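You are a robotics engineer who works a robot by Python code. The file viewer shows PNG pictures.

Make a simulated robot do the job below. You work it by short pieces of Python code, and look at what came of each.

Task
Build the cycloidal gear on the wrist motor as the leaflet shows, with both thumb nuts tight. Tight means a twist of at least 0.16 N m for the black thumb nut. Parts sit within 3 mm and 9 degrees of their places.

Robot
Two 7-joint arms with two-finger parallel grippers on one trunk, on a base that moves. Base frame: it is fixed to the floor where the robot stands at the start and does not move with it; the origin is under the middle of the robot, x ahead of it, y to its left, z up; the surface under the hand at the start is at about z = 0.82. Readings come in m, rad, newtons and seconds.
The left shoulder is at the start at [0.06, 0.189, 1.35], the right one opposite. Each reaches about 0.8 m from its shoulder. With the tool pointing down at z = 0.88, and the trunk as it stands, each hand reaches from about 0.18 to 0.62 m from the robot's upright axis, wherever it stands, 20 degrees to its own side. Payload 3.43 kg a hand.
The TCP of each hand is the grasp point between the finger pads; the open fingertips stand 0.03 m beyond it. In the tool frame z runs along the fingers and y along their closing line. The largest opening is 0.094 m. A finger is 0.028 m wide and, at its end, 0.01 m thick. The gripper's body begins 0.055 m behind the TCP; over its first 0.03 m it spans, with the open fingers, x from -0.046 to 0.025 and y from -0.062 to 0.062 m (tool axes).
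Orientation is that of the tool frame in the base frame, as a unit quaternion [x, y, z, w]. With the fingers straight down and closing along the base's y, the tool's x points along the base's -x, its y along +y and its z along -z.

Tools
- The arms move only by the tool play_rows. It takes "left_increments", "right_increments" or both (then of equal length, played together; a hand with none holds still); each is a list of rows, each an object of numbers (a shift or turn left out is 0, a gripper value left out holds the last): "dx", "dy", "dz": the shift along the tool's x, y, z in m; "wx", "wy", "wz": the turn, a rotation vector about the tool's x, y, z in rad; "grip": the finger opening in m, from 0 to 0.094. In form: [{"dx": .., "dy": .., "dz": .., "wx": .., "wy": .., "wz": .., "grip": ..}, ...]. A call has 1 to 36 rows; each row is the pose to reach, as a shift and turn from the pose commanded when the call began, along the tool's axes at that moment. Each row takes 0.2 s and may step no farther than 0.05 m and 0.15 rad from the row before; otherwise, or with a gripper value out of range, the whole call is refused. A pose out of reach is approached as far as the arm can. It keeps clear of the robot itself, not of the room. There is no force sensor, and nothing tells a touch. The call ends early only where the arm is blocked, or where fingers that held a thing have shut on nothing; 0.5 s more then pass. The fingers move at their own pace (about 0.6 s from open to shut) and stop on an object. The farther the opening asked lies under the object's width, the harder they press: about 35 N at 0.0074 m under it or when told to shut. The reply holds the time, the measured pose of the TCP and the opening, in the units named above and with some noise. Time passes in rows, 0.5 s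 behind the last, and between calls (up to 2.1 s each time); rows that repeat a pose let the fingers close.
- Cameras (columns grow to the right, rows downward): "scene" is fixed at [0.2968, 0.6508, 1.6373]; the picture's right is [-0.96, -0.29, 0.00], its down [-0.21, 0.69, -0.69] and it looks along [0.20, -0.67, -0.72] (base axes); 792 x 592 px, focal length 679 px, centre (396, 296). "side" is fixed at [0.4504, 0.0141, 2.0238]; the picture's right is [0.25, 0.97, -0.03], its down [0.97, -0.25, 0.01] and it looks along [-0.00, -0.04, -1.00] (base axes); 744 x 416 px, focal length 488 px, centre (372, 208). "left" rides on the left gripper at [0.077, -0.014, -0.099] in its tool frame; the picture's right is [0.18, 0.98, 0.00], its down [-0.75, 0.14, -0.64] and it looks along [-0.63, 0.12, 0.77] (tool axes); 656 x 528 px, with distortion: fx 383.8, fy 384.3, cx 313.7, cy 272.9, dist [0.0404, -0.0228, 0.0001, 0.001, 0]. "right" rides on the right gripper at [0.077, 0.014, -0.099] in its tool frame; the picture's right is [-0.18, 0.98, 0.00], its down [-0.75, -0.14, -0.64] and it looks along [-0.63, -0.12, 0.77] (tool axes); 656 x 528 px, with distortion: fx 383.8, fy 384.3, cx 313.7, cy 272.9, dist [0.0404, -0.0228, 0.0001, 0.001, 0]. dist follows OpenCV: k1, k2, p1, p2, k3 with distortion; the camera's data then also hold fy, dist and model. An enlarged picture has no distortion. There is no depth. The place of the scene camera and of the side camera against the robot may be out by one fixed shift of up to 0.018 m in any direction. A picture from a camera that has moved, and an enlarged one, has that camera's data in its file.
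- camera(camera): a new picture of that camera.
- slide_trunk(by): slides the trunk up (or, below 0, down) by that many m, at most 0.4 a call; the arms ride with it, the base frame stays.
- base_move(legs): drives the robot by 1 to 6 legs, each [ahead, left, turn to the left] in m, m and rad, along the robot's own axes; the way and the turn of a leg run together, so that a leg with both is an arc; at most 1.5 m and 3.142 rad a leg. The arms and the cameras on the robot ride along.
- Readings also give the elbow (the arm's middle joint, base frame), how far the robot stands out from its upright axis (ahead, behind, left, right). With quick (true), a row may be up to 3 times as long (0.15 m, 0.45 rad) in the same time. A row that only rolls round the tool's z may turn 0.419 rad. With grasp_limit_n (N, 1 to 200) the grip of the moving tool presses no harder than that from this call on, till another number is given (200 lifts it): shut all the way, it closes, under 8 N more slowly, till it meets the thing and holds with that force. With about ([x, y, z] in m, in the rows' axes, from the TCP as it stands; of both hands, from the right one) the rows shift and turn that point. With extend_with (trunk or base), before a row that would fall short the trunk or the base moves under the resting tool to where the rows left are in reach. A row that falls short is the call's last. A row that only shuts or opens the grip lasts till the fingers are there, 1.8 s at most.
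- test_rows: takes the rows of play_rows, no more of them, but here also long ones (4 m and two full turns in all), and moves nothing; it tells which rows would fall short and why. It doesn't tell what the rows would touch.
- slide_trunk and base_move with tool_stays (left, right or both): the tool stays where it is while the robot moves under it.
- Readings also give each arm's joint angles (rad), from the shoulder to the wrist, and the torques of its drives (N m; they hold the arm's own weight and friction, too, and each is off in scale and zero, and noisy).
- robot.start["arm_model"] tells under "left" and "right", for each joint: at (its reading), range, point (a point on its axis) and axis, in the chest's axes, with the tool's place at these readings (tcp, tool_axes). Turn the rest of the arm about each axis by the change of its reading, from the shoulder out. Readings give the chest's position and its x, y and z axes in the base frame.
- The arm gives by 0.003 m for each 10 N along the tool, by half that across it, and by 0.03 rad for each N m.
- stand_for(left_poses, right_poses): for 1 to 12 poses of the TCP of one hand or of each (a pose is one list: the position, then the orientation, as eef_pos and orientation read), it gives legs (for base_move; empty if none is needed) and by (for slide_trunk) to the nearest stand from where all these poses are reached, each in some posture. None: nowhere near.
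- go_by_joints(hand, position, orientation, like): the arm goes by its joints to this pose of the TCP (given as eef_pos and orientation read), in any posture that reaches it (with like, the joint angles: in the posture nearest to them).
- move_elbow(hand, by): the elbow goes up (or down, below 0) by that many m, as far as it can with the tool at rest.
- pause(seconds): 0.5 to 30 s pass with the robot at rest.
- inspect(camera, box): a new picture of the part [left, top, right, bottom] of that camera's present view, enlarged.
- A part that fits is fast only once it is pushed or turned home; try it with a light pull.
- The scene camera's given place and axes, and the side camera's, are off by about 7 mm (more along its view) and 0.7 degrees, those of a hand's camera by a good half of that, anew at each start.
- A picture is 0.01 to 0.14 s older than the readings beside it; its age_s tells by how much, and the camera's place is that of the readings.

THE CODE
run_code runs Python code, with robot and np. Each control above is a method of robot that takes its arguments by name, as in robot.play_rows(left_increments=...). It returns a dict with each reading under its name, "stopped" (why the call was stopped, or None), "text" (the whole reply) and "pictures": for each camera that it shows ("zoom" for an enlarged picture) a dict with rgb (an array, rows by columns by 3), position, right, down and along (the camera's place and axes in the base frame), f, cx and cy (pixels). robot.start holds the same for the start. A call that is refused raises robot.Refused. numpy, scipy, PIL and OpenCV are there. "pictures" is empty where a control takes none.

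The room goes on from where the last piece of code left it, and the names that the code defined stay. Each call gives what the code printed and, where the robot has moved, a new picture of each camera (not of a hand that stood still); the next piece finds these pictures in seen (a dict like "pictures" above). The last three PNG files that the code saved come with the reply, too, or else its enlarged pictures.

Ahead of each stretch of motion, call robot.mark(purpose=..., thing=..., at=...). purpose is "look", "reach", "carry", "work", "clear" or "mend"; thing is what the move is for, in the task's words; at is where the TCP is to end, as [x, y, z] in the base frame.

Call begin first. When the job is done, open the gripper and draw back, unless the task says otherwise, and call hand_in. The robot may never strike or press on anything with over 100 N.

Request:
begin()

```text
The code runs in /workdir/runs/start0.
t: 0.0
left_eef_pos: [0.4022, 0.0887, 1.1557]
left_orientation: [0.0, 1.0, 0.001, -0.001]
left_gripper_width: 0.0939
left_joint angles: [-0.276, 0.456, 0.283, 1.936, 0.0, 0.466, 0.276]
left_joint torques: [0.51, -11.66, -8.38, -2.67, 0.02, 0.05, 0.03]
left_elbow: [0.2545, 0.1339, 1.5862]
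right_eef_pos: [0.3598, -0.5401, 1.0947]
right_orientation: [0.0, 1.0, 0.001, 0.0]
right_gripper_width: 0.0941
right_joint angles: [0.864, 0.698, 0.546, 1.222, 0.0, 0.675, -0.864]
right_joint torques: [0.28, -15.16, -9.79, -4.06, 0.03, 0.06, -0.04]
right_elbow: [0.2316, -0.3868, 1.4896]
trunk travel left (down, up): [-0.922, 0.068]
robot x, y, heading: [0.0001, -0.0009, 0.001]
stands out: [0.454, 0.23, 0.268, 0.602]
chest position: [0.0025, -0.0019, 1.349]
chest axes: [[1.0, 0.0, -0.0015], [0.0, 1.0, 0.0014], [0.0015, -0.0014, 1.0]]
at 0 s; pictures: scene, right, left, side
```

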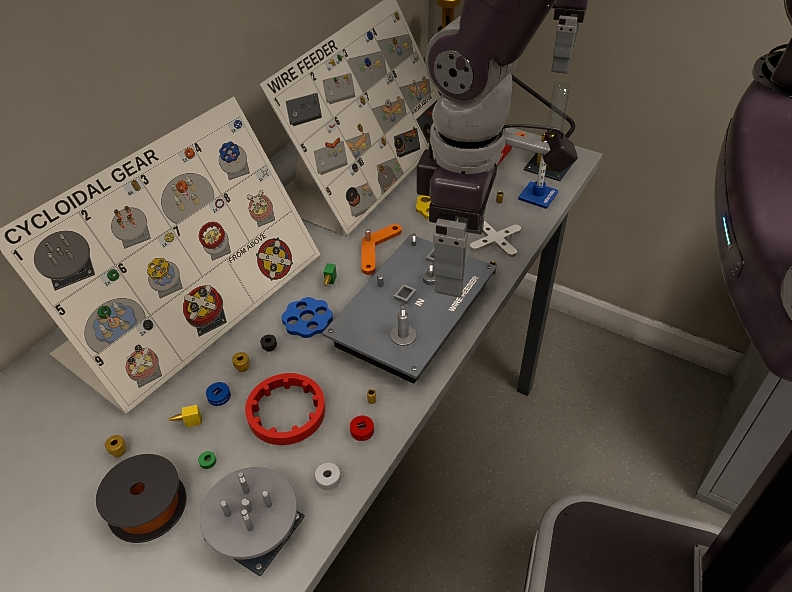

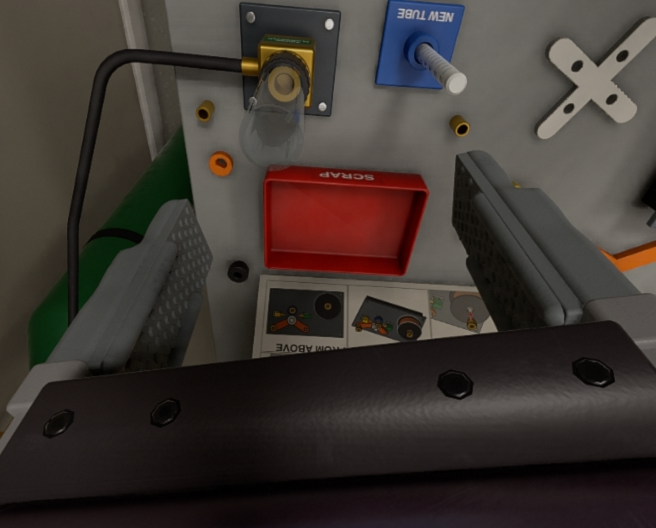

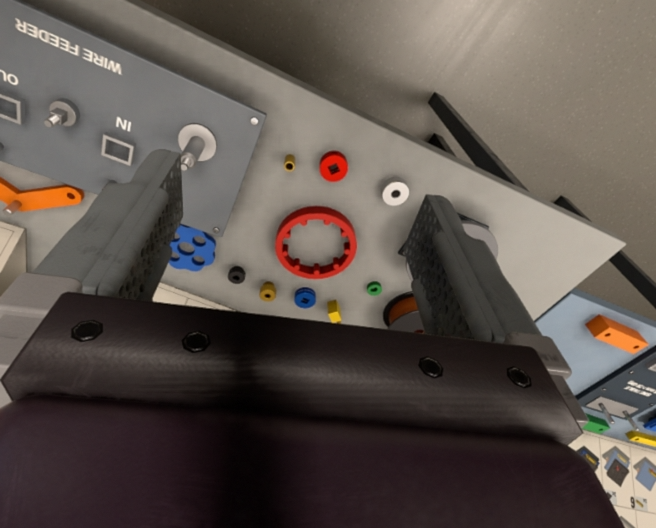

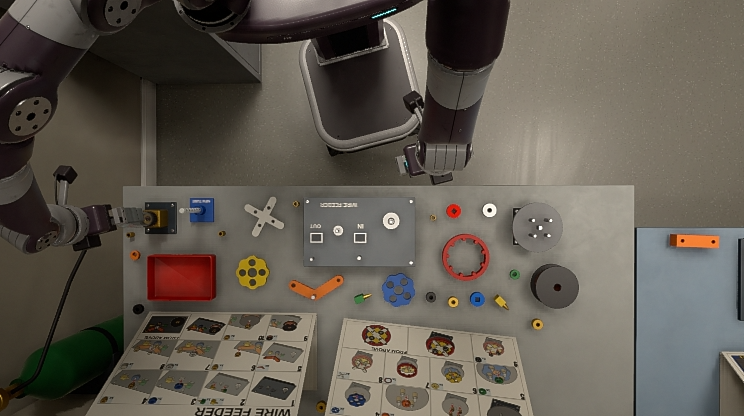

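```python
from PIL import Image
def save(pic,name):
    Image.fromarray(np.asarray(pic['rgb']).astype(np.uint8)).save(name)
def zoom(cam,box,name=None):
    r=robot.inspect(camera=cam,box=box)
    p=r['pictures']['zoom']
    if name: save(p,name)
    return p
p=zoom('scene',[0,90,330,420],'a.png')
print(p['rgb'].shape, {k:v for k,v in p.items() if k!='rgb'})
p=zoom('scene',[0,190,130,320],'b.png')
p=zoom('scene',[80,130,220,270],'c.png')
print(robot.start.keys())
print(robot.start['arm_model'])
```

```text
(592, 792, 3) {'position': array([0.2968, 0.6508, 1.6373]), 'right': array([-0.9569, -0.2905,  0.    ]), 'down': array([-0.2089,  0.688 , -0.695 ]), 'along': array([ 0.2019, -0.665 , -0.719 ]), 'f': 1218.0, 'cx': 710.4, 'cy': 369.6, 'age_s': 0.111}
dict_keys(['stopped', 'text', 't', 'left_eef_pos', 'left_orientation', 'left_gripper_width', 'left_joint angles', 'left_joint torques', 'left_elbow', 'right_eef_pos', 'right_orientation', 'right_gripper_width', 'right_joint angles', 'right_joint torques', 'right_elbow', 'trunk travel left (down, up)', 'robot x, y, heading', 'stands out', 'chest position', 'chest axes', 'pictures', 'arm_model'])
{'left': {'at': [-0.27594, 0.45623, 0.28292, 1.9354, 0.00087, 0.46635, 0.27506], 'range': [[-2.25147, 2.25147], [-0.31416, 2.70526], [-0.45379, 1.65806], [0.03491, 2.56563], [-2.86234, 2.86234], [-2.00713, 0.95993], [-3.00197, 3.00197]], 'point': [[0.0581, 0.1906, -0.0998], [0.0579, 0.1907, 0.0002], [0.125, 0.1718, 0.1429], [0.2525, 0.1358, 0.2371], [0.3198, 0.1167, 0.1755], [0.3998, 0.0939, 0.0115], [0.3999, 0.0938, -0.0585]], 'axis': [[-0.0015, 0.0014, 1.0], [0.2725, 0.9622, -0.0009], [0.2725, 0.9622, -0.0009], [0.2725, 0.9622, -0.0009], [-0.4345, 0.1239, 0.8921], [0.2718, 0.9623, -0.0013], [-0.002, 0.0019, 1.0]], 'slides': [False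, False, False, False, False, False, False], 'tcp': [0.4002, 0.0935, -0.1935], 'tool_axes': [[-1.0, 0.0002, -0.002], [0.0002, 1.0, -0.0019], [0.002, -0.0019, -1.0]]}, 'right': {'at': [0.86429, 0.69866, 0.54611, 1.22156, 0.00017, 0.67474, -0.86446], 'range': [[-2.25147, 2.25147], [-0.31416, 2.70526], [-0.45379, 1.65806], [0.03491, 2.56563], [-2.86234, 2.86234], [-2.00713, 0.95993], [-3.00197, 3.00197]], 'point': [[0.0581, -0.1871, -0.0992], [0.0579, -0.187, 0.0008], [0.1241, -0.2645, 0.1225], [0.2289, -0.3873, 0.1408], [0.2817, -0.4491, 0.0951], [0.3565, -0.5367, -0.0482], [0.3567, -0.5368, -0.1182]], 'axis': [[0.0015, -0.0014, -1.0], [0.7606, 0.6492, 0.0003], [0.7606, 0.6492, 0.0003], [0.7606, 0.6492, 0.0003], [0.407, -0.4765, -0.7793], [0.7606, 0.6492, 0.0003], [0.0019, -0.0018, -1.0]], 'slides': [False, False, False, False, False, False, False], 'tcp': [0.3569, -0.5371, -0.2532], 'tool_axes': [[-1.0, -0.0001, -0.0019], [-0.0001, 1.0, -0.0018], [0.0019, -0.0018, -1.0]]}}
at 0 s; pictures: a.png, b.png, c.png
```

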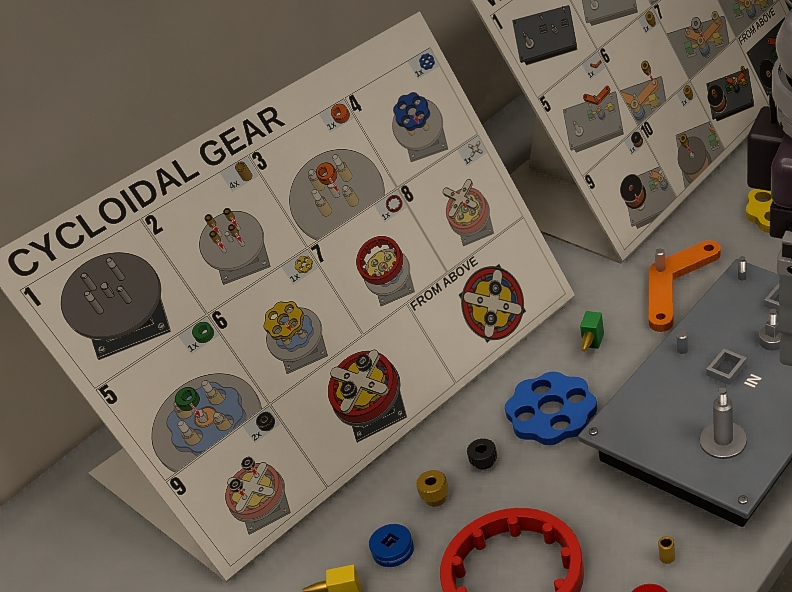

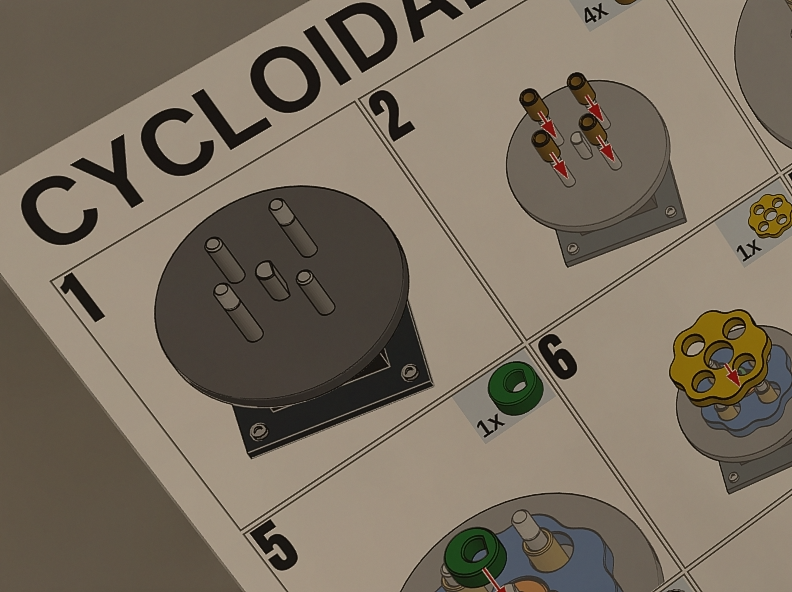

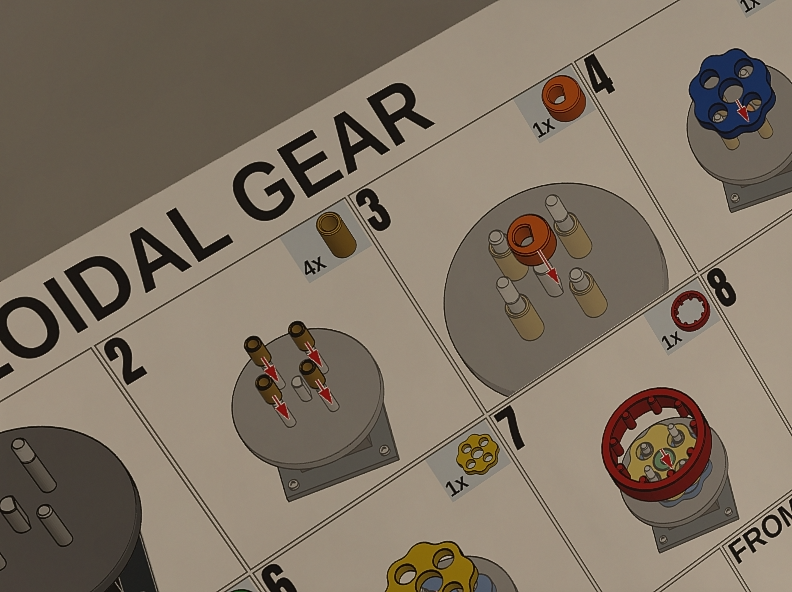

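```python
p=zoom('scene',[145,135,255,235],'a.png')
p=zoom('scene',[70,245,200,360],'b.png')
p=zoom('scene',[170,210,310,345],'c.png')
```

```text
at 0 s; pictures: a.png, b.png, c.png
```

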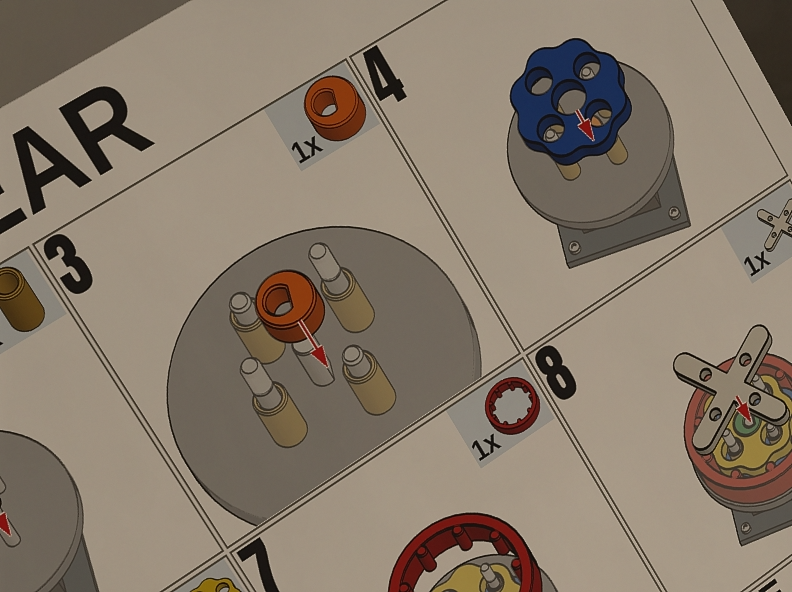

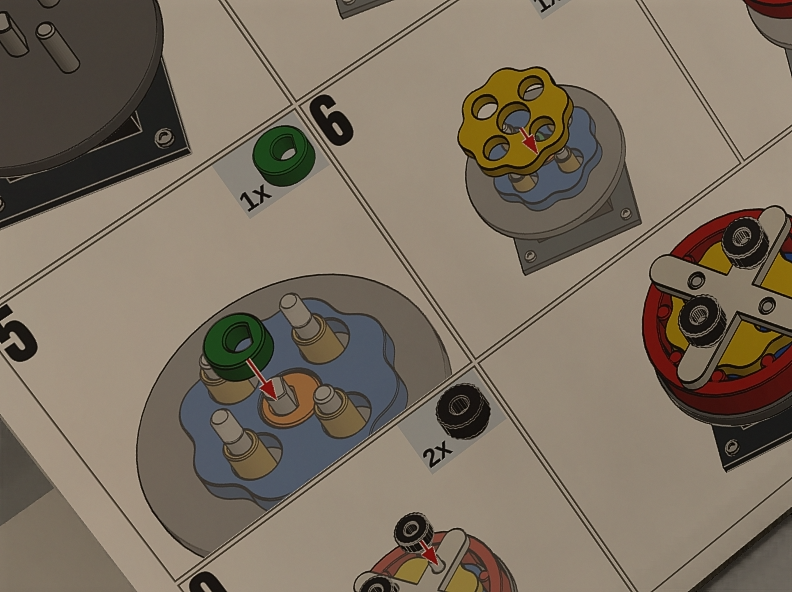

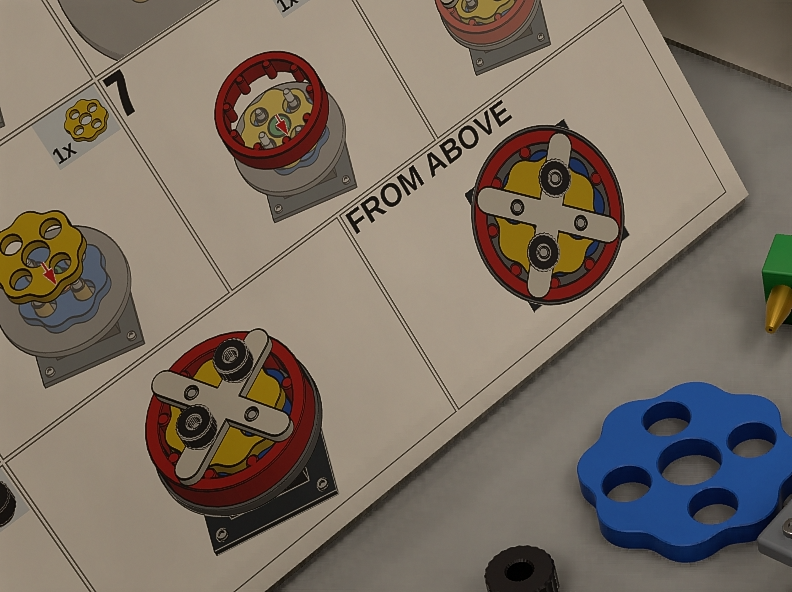

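```python
p=zoom('side',[115,180,325,325],'a.png')
p=zoom('side',[370,180,600,340],'b.png')
p=zoom('side',[335,315,535,416],'c.png')
```

```text
at 0 s; pictures: a.png, b.png, c.png
```

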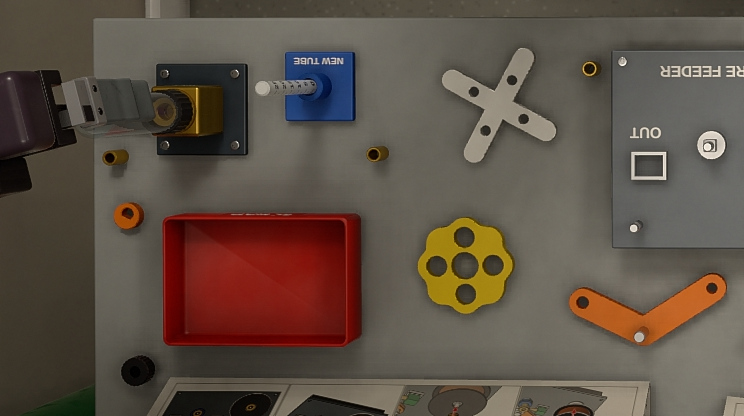

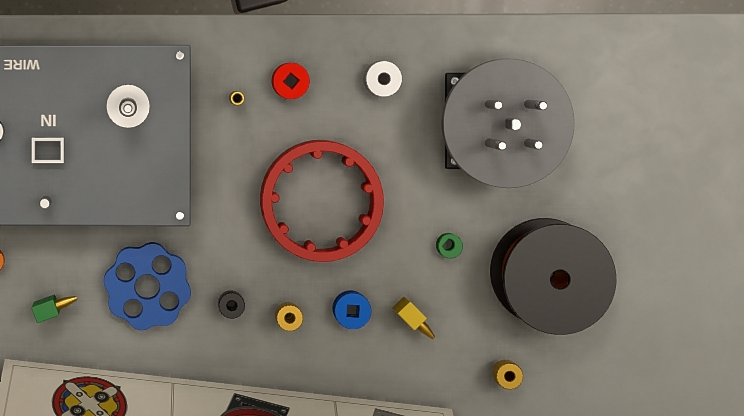

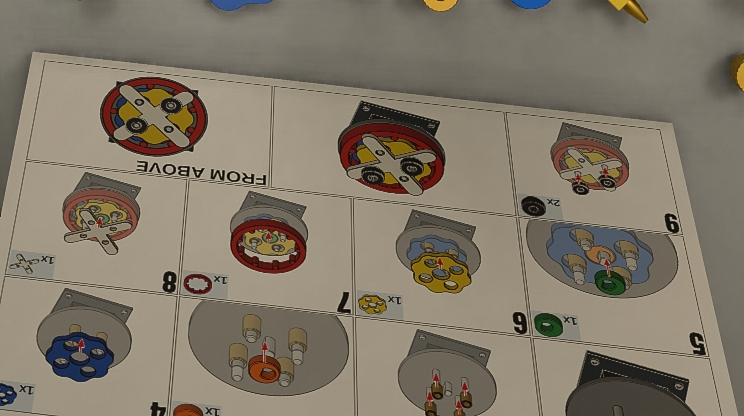

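```python
import cv2
from scipy.spatial.transform import Rotation as Rot
def ray(p,u,v):
    if 'dist' in p and p.get('dist') is not None:
        K=np.array([[p['f'],0,p['cx']],[0,p.get('fy',p['f']),p['cy']],[0,0,1]])
        xy=cv2.undistortPoints(np.array([[[u,v]]],float),K,np.array(p['dist'],float)).ravel()
        x,y=xy
    else:
        x=(u-p['cx'])/p['f']; y=(v-p['cy'])/p.get('fy',p['f'])
    d=np.array(p['along'])+x*np.array(p['right'])+y*np.array(p['down'])
    return np.array(p['position']),d/np.linalg.norm(d)
def onz(p,u,v,z):
    o,d=ray(p,u,v); return o+d*(z-o[2])/d[2]
def tri(*obs):
    A=np.zeros((3,3));b=np.zeros(3)
    rs=[ray(*o) for o in obs]
    for o,d in rs:
        M=np.eye(3)-np.outer(d,d);A+=M;b+=M@o
    x=np.linalg.solve(A,b)
    return x,[np.linalg.norm((np.eye(3)-np.outer(d,d))@(x-o)) for o,d in rs]
S0=robot.start['pictures']
for k in S0: print(k,{a:b for a,b in S0[k].items() if a!='rgb'})
zs_motor=zoom('scene',[185,462,317,577],'a.png')
zt_motor=zoom('side',[476,195,600,264],'b.png')
zs_ring=zoom('scene',[190,365,340,480],'c.png')
print({a:b for a,b in zt_motor.items() if a!='rgb'})
```

```text
scene {'position': array([0.2968, 0.6508, 1.6373]), 'right': array([-0.9569, -0.2905,  0.    ]), 'down': array([-0.2089,  0.688 , -0.695 ]), 'along': array([ 0.2019, -0.665 , -0.719 ]), 'f': 679.0, 'cx': 396.0, 'cy': 296.0, 'age_s': 0.111}
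right {'position': array([ 0.2841, -0.5253,  1.1938]), 'right': array([0.1852, 0.9827, 0.0021]), 'down': array([ 0.7544, -0.1436,  0.6404]), 'along': array([ 0.6297, -0.1171, -0.768 ]), 'f': 383.8, 'cx': 313.7, 'cy': 272.9, 'fy': 384.3, 'dist': array([ 0.0404, -0.0228,  0.0001,  0.001 ,  0.    ]), 'model': 'radial', 'age_s': 0.088}
left {'position': array([0.3269, 0.0772, 1.2541]), 'right': array([-0.1821,  0.9832,  0.0016]), 'down': array([0.754 , 0.1386, 0.642 ]), 'along': array([ 0.6311,  0.1181, -0.7667]), 'f': 383.8, 'cx': 313.7, 'cy': 272.9, 'fy': 384.3, 'dist': array([ 0.0404, -0.0228,  0.0001,  0.001 ,  0.    ]), 'model': 'radial', 'age_s': 0.1}
side {'position': array([0.4504, 0.0141, 2.0238]), 'right': array([ 0.2457,  0.9688, -0.034 ]), 'down': array([ 0.9694, -0.2455,  0.0085]), 'along': array([-1.000e-04, -3.510e-02, -9.994e-01]), 'f': 487.9, 'cx': 372.0, 'cy': 208.0, 'age_s': 0.086}
{'position': array([0.4504, 0.0141, 2.0238]), 'right': array([ 0.2457,  0.9688, -0.034 ]), 'down': array([ 0.9694, -0.2455,  0.0085]), 'along': array([-1.000e-04, -3.510e-02, -9.994e-01]), 'f': 2927.6, 'cx': -624.0, 'cy': 79.0, 'age_s': 0.086}
at 0 s; pictures: a.png, b.png, c.png
```

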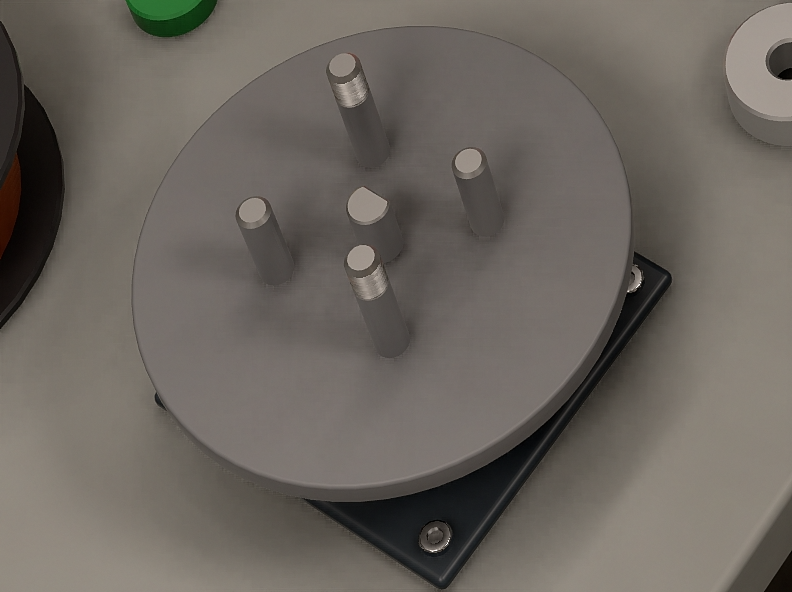

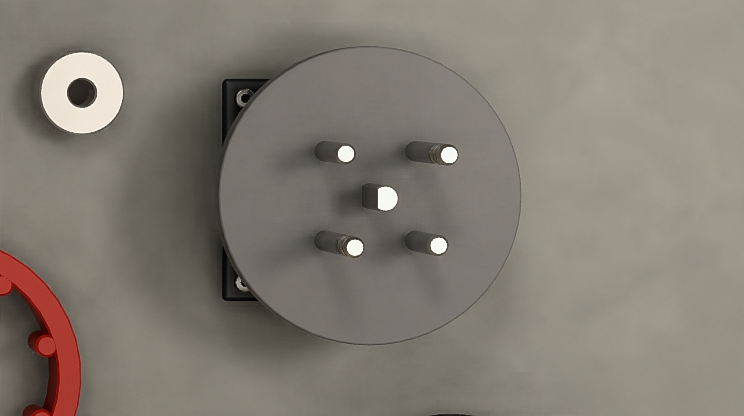

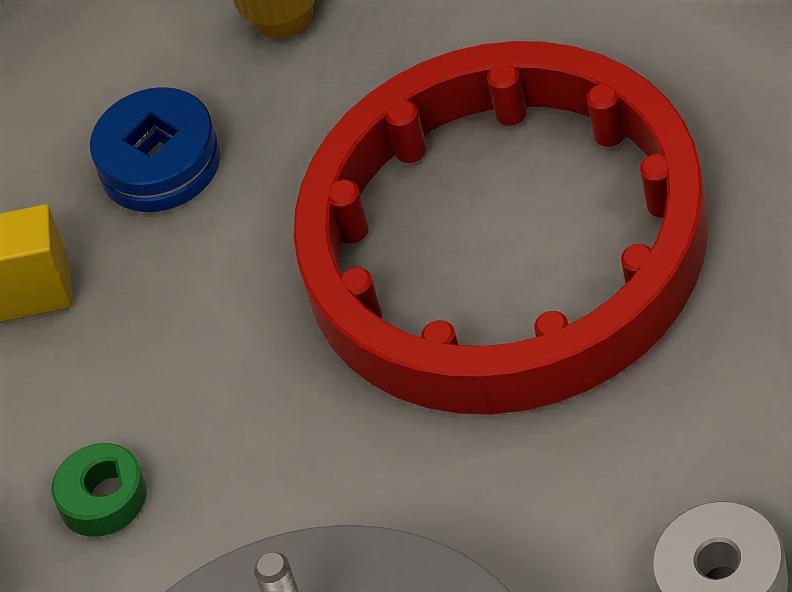

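```python
zt_ring=zoom('side',[410,222,534,291],'a.png')
zt_blue=zoom('side',[350,255,474,324],'b.png')
zt_yel=zoom('side',[200,235,324,304],'c.png')
```

```text
at 0 s; pictures: a.png, b.png, c.png
```

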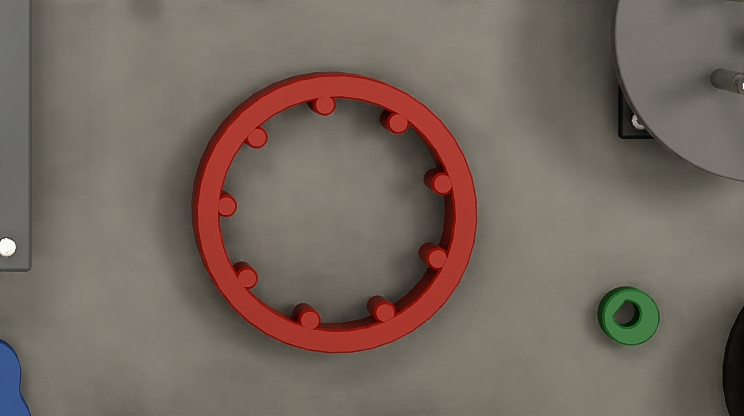

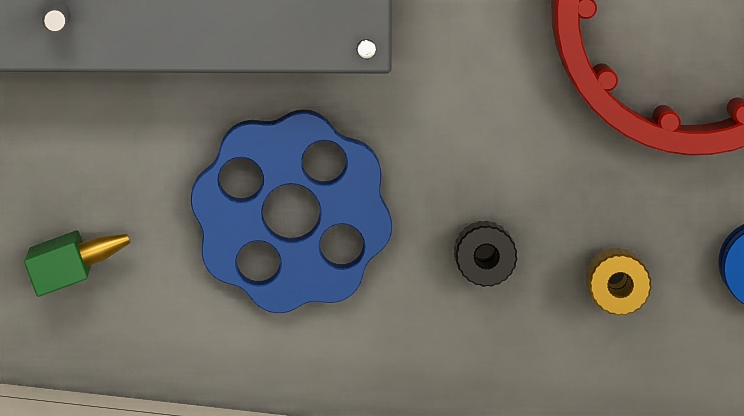

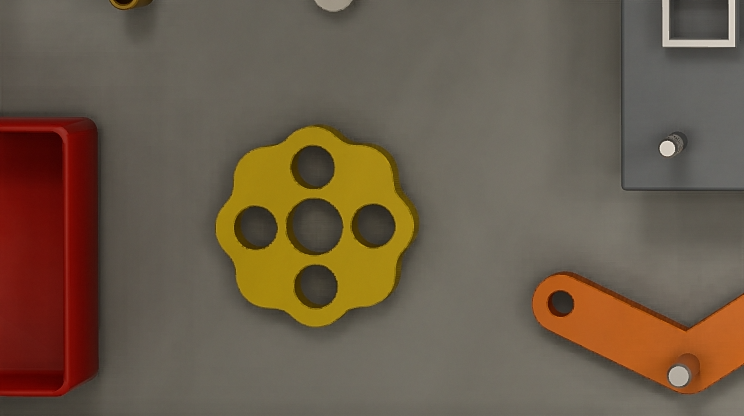

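```python
zt_cross=zoom('side',[200,182,324,251],'a.png')
zt_or=zoom('side',[100,205,224,274],'b.png')
zt_nut=zoom('side',[100,265,224,334],'c.png')
```

```text
at 0 s; pictures: a.png, b.png, c.png
```

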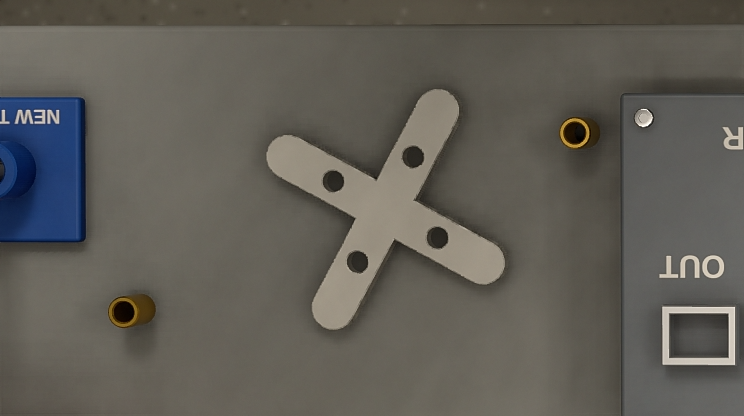

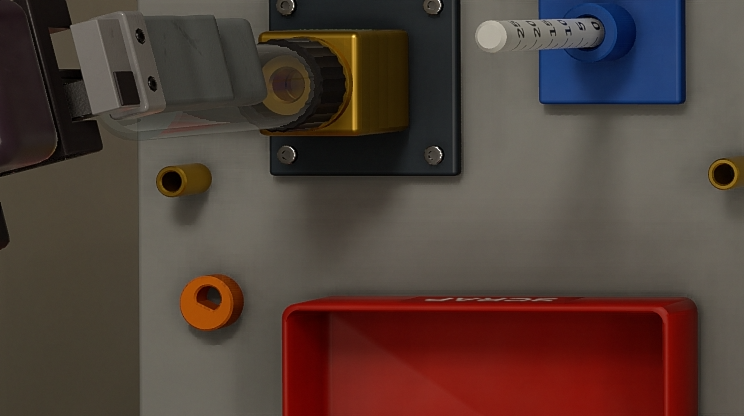

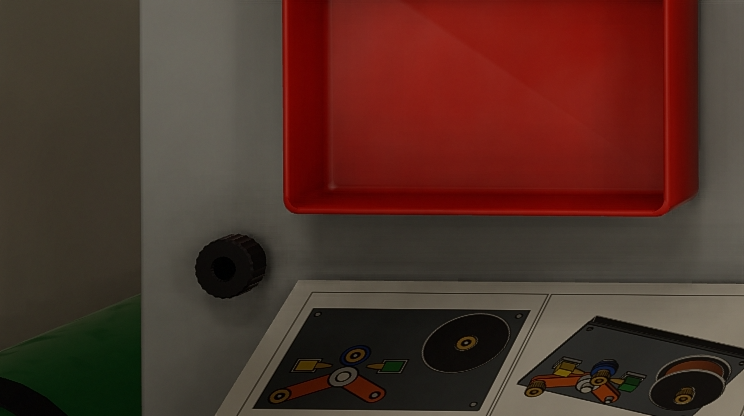

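```python
zr_or=zoom('right',[160,90,270,180],'a.png')
zl_gr=zoom('left',[300,230,410,320],'b.png')
zr_nut=zoom('right',[185,230,295,320],'c.png')
```

```text
at 0 s; pictures: a.png, b.png, c.png
```

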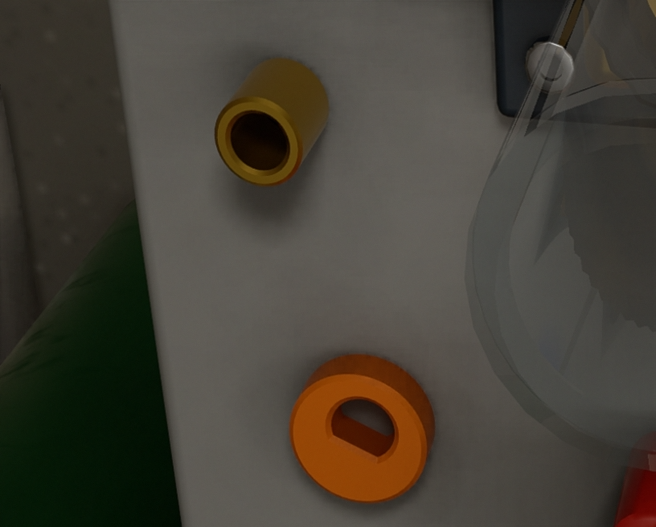

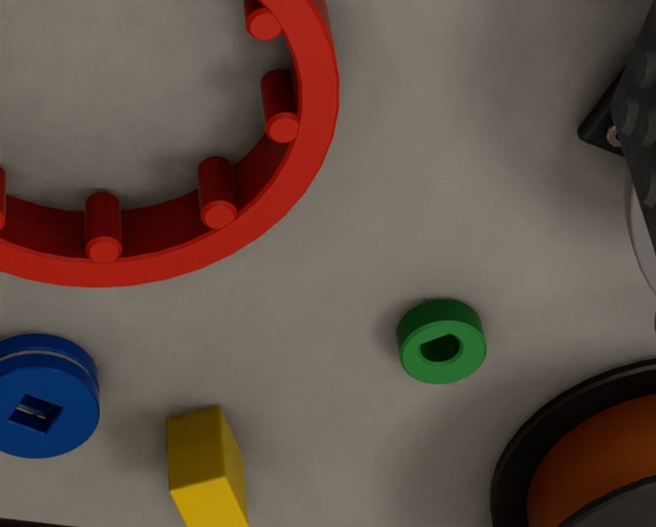

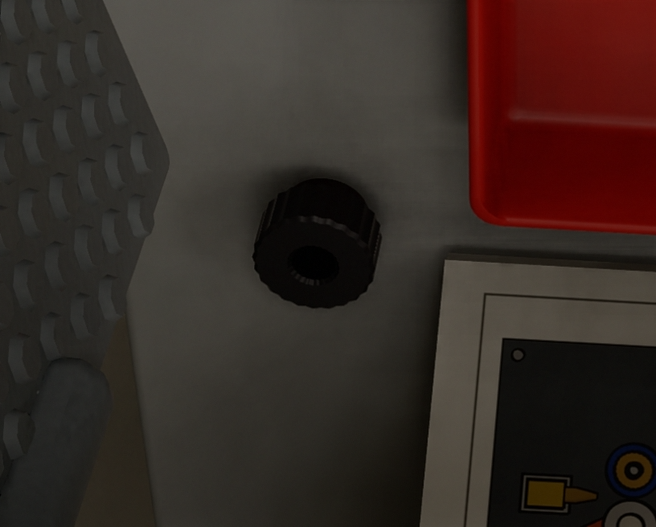

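```python
np.set_printoptions(precision=4,suppress=True,linewidth=150)
# pins tops scene/side
pins={'thr_far':((343,66),(355,247)),'pl_right':((468,160),(346,154)),'pl_left':((253,210),(438,245)),'thr_near':((361,258),(449,155)),'shaft':((366,204),(385,198))}
for k,(a,b) in pins.items():
    print(k,*tri((zs_motor,*a),(zt_motor,*b)))
bases={'thr_far':((372,152),(326,241)),'pl_right':((487,223),(325,151)),'pl_left':((276,269),(416,241)),'thr_near':((392,341),(416,151))}
for k,(a,b) in bases.items():
    print('base',k,*tri((zs_motor,*a),(zt_motor,*b)))
print('green',tri((zs_ring,96,481),(zt_ring,631,316)),tri((zs_ring,96,481),(zl_gr,443,352)),tri((zt_ring,631,316),(zl_gr,443,352)))
print('orange',tri((zt_or,207,303),(zr_or,360,438)))
print('sleeve far',tri((zt_or,171,181),(zr_or,259,141)))
print('nut far',tri((zt_nut,224,268),(zr_nut,314,263)))
for n,p,u,v,z in [('sl2',zt_cross,123,311,.845),('sl3',zt_cross,575,132,.845),('sl4',S0['side'],433,217.5,.845),('cross',zt_cross,385,209,.826),('yel',zt_yel,314,226,.83),('blue',zt_blue,291,212,.83),('nut1',zt_blue,486,256,.84),('ring',zt_ring,338,212,.84)]:
    print(n,onz(p,u,v,z))
for u,v in [(123,186),(634,186),(636,416),(124,340)]: print(onz(S0['side'],u,v,.82))
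```

```text
thr_far [0.5973 0.3152 0.9092] [np.float64(0.00527959598553162), np.float64(0.005279595985531597)]
pl_right [0.5636 0.3236 0.8983] [np.float64(0.005276033841670427), np.float64(0.005276033841670394)]
pl_left [0.6057 0.3488 0.8973] [np.float64(0.0053641071433039875), np.float64(0.005364107143304011)]
thr_near [0.5722 0.3573 0.91  ] [np.float64(0.005208962778025384), np.float64(0.005208962778025511)]
shaft [0.5847 0.3364 0.8889] [np.float64(0.005165697388279165), np.float64(0.005165697388278985)]
base thr_far [0.5973 0.3156 0.8693] [np.float64(0.005786251548369389), np.float64(0.005786251548369506)]
base pl_right [0.5633 0.3241 0.8688] [np.float64(0.005578280343321126), np.float64(0.005578280343321232)]
base pl_left [0.6058 0.3492 0.8692] [np.float64(0.005789741951584098), np.float64(0.00578974195158418)]
base thr_near [0.5718 0.3576 0.8701] [np.float64(0.005618033901970205), np.float64(0.005618033901970228)]
green (array([0.687 , 0.2678, 0.8259]), [np.float64(0.00626409724875605), np.float64(0.006264097248756245)]) (array([0.7018, 0.2496, 0.804 ]), [np.float64(0.01067311757115937), np.float64(0.010673117571159088)]) (array([0.6965, 0.2559, 0.8235]), [np.float64(0.015081565350948784), np.float64(0.015081565350948914)])
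orange (array([ 0.4223, -0.6377,  0.8324]), [np.float64(0.00788127094738693), np.float64(0.007881270947386991)])
sleeve far (array([ 0.3709, -0.6343,  0.8413]), [np.float64(0.007702187207390765), np.float64(0.007702187207390801)])
nut far (array([ 0.5526, -0.6594,  0.8436]), [np.float64(0.00835876235501849), np.float64(0.008358762355018541)])
sl2 [ 0.4201 -0.4019  0.845 ]
sl3 [ 0.395  -0.2043  0.845 ]
sl4 [0.5085 0.1095 0.845 ]
cross [ 0.4055 -0.2922  0.826 ]
yel [ 0.5321 -0.3539  0.83  ]
blue [ 0.6611 -0.0143  0.83  ]
nut1 [0.6955 0.0578 0.84  ]
ring [0.6213 0.1642 0.84  ]
[ 0.2431 -0.6212  0.82  ]
[0.5546 0.6009 0.82  ]
[1.0986 0.4704 0.82  ]
[ 0.6191 -0.7156  0.82  ]
at 0 s; pictures: none, as the robot has not moved
```

```python
zs_f=zoom('scene',[385,205,517,304],'a.png')
zl_f=zoom('left',[80,130,220,270],'b.png')
zr_f=zoom('right',[430,135,600,335],'c.png')
rs=[robot.camera(camera='left') for i in range(6)]
print(rs[0].keys()); print(rs[0]['text'])
for r in rs: print(r['pictures']['left']['position'],r['pictures']['left']['along'],r.get('left_eef_pos'))
```

```text
dict_keys(['stopped', 'text', 'taken', 'pictures'])
taken
[0.3269 0.0772 1.2541] [ 0.6311  0.1181 -0.7667] None
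[0.3269 0.0772 1.2541] [ 0.6311  0.1181 -0.7667] None
[0.3269 0.0772 1.2541] [ 0.6311  0.1181 -0.7667] None
[0.3269 0.0772 1.2541] [ 0.6311  0.1181 -0.7667] None
[0.3269 0.0772 1.2541] [ 0.6311  0.1181 -0.7667] None
[0.3269 0.0772 1.2541] [ 0.6311  0.1181 -0.7667] None
at 0 s; pictures: a.png, b.png, c.png
```

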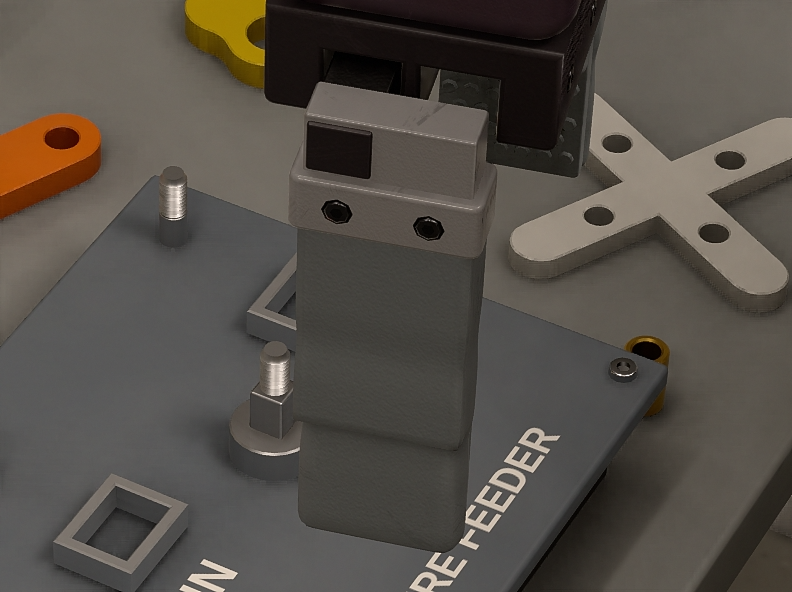

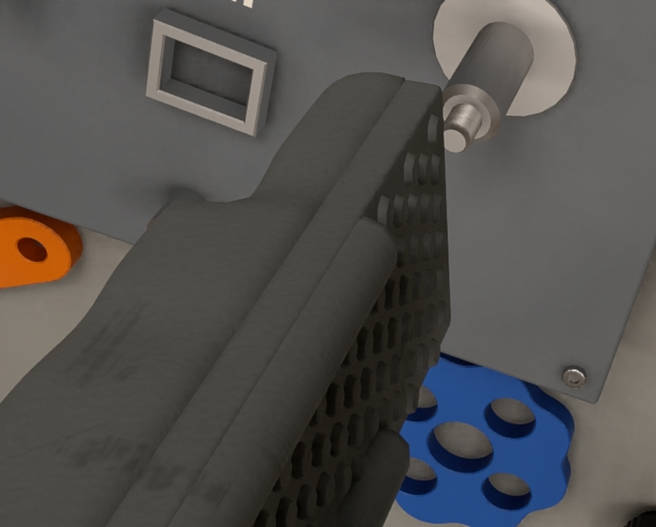

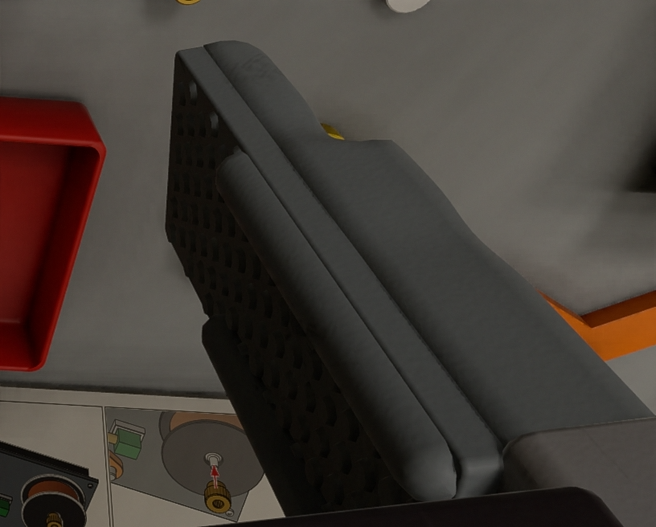

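```python
st=robot.start
def T_of(r,h):
    T=np.eye(4);T[:3,:3]=Rot.from_quat(r[h+'_orientation']).as_matrix();T[:3,3]=r[h+'_eef_pos'];return T
def Tcam(p):
    T=np.eye(4);R=np.array([p['right'],p['down'],p['along']]).T
    u,_,vt=np.linalg.svd(R);T[:3,:3]=u@vt;T[:3,3]=p['position'];return T
X0={}
for h in('left','right'):
    X0[h]=np.linalg.inv(T_of(st,h))@Tcam(S0[h]);print(X0[h])
def tool_ray(h,p,u,v):
    x=(u-p['cx'])/p['f']; y=(v-p['cy'])/p.get('fy',p['f'])
    d=X0[h][:3,:3]@np.array([x,y,1]);return X0[h][:3,3],d
def onplane(o,d,ax,val): return o+d*(val-o[ax])/d[ax]
print({a:b for a,b in zl_f.items() if a!='rgb'})
for n,h,p,u,v,x in [('L pad tip near','left',zl_f,441,87,.014),('L pad tip far','left',zl_f,451,325,-.014),('L pad/back near','left',zl_f,405,78,.014),('L back','left',zl_f,335,80,.014),('L step in','left',zl_f,255,195,.014),('L step out','left',zl_f,180,200,.014),('L rail start','left',zl_f,362,219,.014),('L rail top','left',zl_f,398,245,.014),
 ('R pad tip near','right',zr_f,177,52,.014),('R pad tip far','right',zr_f,166,235,-.014),('R pad/back','right',zr_f,205,45,.014),('R back','right',zr_f,262,48,.014),('R step in','right',zr_f,328,139,.014),('R step out','right',zr_f,392,141,.014),('R rail','right',zr_f,243,151,.014),('R rail top','right',zr_f,216,178,.014)]:
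    o,d=tool_ray(h,p,u,v);print(n,onplane(o,d,0,x)*1000)
print(zs_f['f'])
for u,v in [(299,522),(455,552),(297,420),(457,450),(298,230),(480,258)]:
    o,d=ray(zs_f,u,v);print(onplane(o,d,1,0.0887+0.057))
```

```text
[[ 0.1821 -0.7528 -0.6326  0.0755]
 [ 0.9833  0.1399  0.1166 -0.0113]
 [ 0.0007 -0.6433  0.7656 -0.0983]
 [ 0.      0.      0.      1.    ]]
[[-0.1852 -0.7545 -0.6297  0.0757]
 [ 0.9827 -0.1423 -0.1186  0.015 ]
 [-0.0001 -0.6407  0.7678 -0.0991]
 [ 0.      0.      0.      1.    ]]
{'position': array([0.3269, 0.0772, 1.2541]), 'right': array([-0.1821,  0.9832,  0.0016]), 'down': array([0.754 , 0.1386, 0.642 ]), 'along': array([ 0.6311,  0.1181, -0.7667]), 'f': 1457.4, 'cx': 944.1, 'cy': 538.3, 'age_s': 0.1}
L pad tip near [ 14.     -46.7047  30.0196]
L pad tip far [-14.     -47.5552  33.4387]
L pad/back near [ 14.     -50.0626  30.5874]
L back [ 14.     -55.3877  27.7979]
L step in [ 14.     -54.6142   5.8685]
L step out [ 14.     -59.2488   3.3693]
L rail start [ 14.     -46.2152   4.8569]
L rail top [ 14.     -42.6493   1.8977]
R pad tip near [14.     52.8875 27.9351]
R pad tip far [-14.      52.4786  27.481 ]
R pad/back [14.     56.5806 28.5395]
R back [14.     62.4903 24.9583]
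R step in [14.     61.3722  1.0887]
R step out [14.    66.922 -1.338]
R rail [14.     52.6027  1.437 ]
R rail top [14.     48.3727 -3.0687]
4060.1
[0.4062 0.1457 1.1102]
[0.3772 0.1457 1.1111]
[0.4076 0.1457 1.1356]
[0.3786 0.1457 1.1365]
[0.4093 0.1457 1.18  ]
[0.3779 0.1457 1.1818]
at 0 s; pictures: none, as the robot has not moved
```

```python
z1=zoom('side',[60,0,460,224],'a.png')
z2=zoom('scene',[440,0,640,240],'b.png')
z3=zoom('right',[220,0,480,200],'c.png')
```

```text
at 0 s; pictures: a.png, b.png, c.png
```

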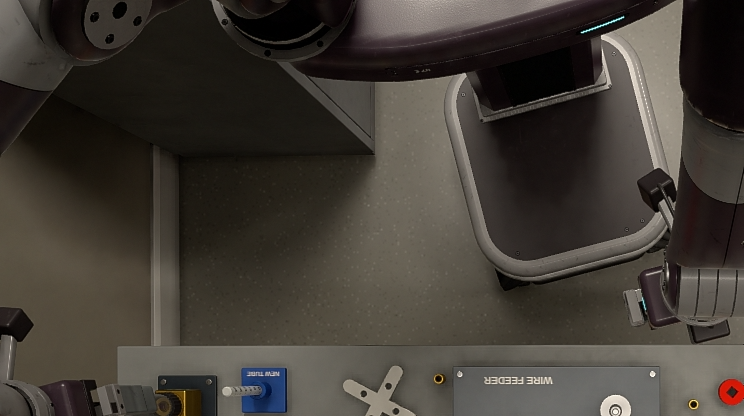

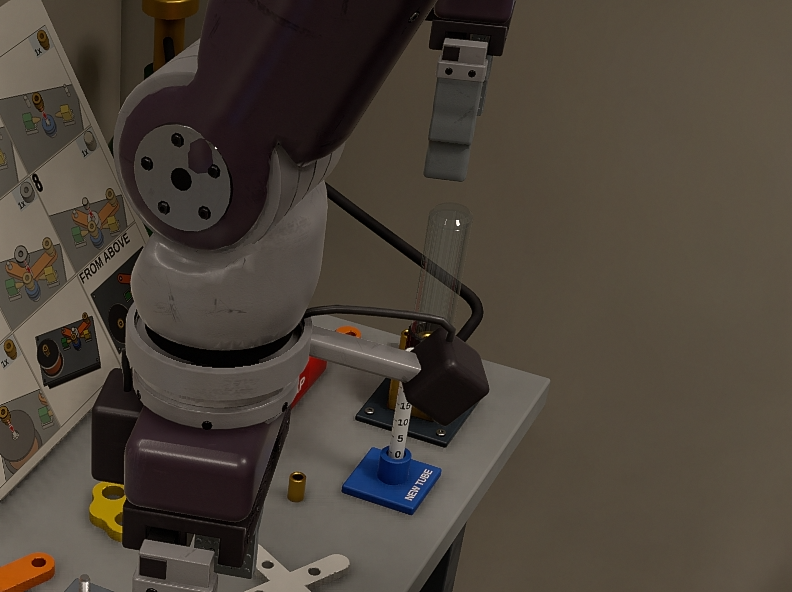

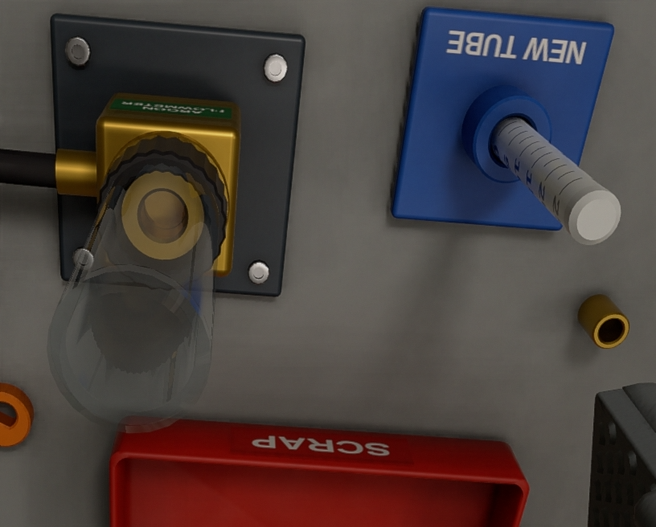

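```python
Vv=np.array([0.9694,-0.2455,0]);Uv=np.array([0.2455,0.9694,0])
def VU(p): return np.array([p@Vv,p@Uv,p[2]])
def XY(v,u,z): return Vv*v+Uv*u+np.array([0,0,z])
print('cab',VU(onz(z1,374,154,0)),VU(onz(z1,180,157,0)),'wall',VU(onz(z1,152,300,0.1)))
for u,v in [(445,100),(495,270),(580,262),(670,220),(630,40)]: print('base',onz(z1,u,v,.3))
print('dome top',[VU(tri((z2,449,212),(z3,130,350))[0])],VU(tri((zt_or,125,100),(z3,130,350))[0]))
print('tube top',VU(tri((zt_or,489,36),(z3,597,217))[0]),'tube base',VU(tri((zt_or,600,33),(z3,512,146))[0]))
print('sl2',VU(tri((zt_cross,123,311),(z3,610,331))[0]),VU(tri((z2,297,477),(z3,610,331))[0]))
zl_a=zoom('left',[230,100,430,260],'a.png')
zl_b=zoom('left',[160,190,340,334],'b.png')
zr_b=zoom('right',[500,10,656,150],'c.png')
```

```text
cab [-0.0717 -0.4078  0.    ] [-0.0688 -0.8507  0.    ] wall [ 0.2633 -0.8652  0.1   ]
base [-0.1426 -0.162   0.3   ]
base [ 0.1953 -0.1492  0.3   ]
base [0.2211 0.0117 0.3   ]
base [0.1867 0.1964 0.3   ]
base [-0.1623  0.2066  0.3   ]
dome top [array([ 0.4719, -0.4566,  0.9977])] [ 0.4748 -0.4533  0.9969]
tube top [ 0.4555 -0.3457  0.9366] tube base [ 0.4574 -0.3432  0.8353]
sl2 [ 0.5144 -0.2928  0.8363] [ 0.51   -0.2983  0.8385]
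at 0 s; pictures: a.png, b.png, c.png
```

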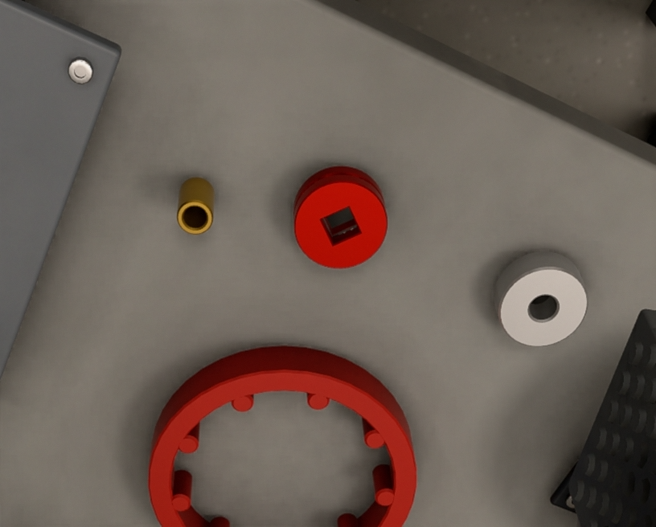

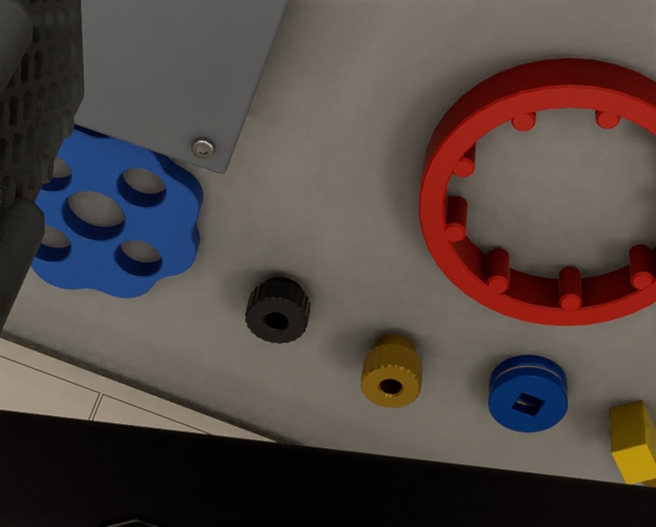

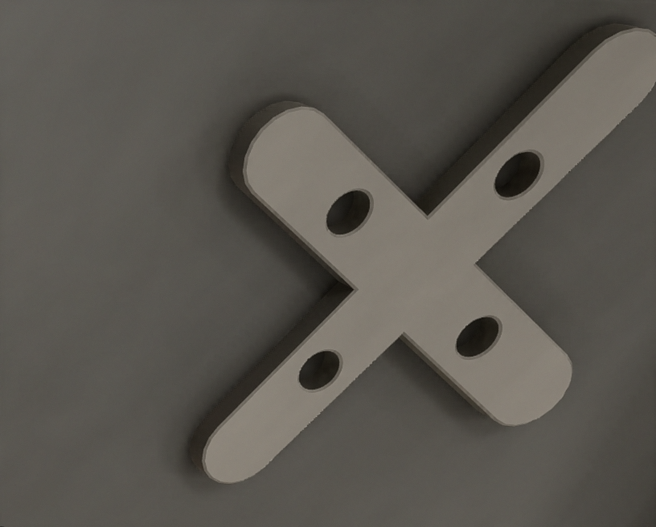

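```python
zs_a=zoom('scene',[290,355,470,490],'a.png')
zs_b=zoom('scene',[220,280,352,379],'b.png')
zt_a=zoom('side',[380,185,504,254],'c.png')
```

```text
at 0 s; pictures: a.png, b.png, c.png
```

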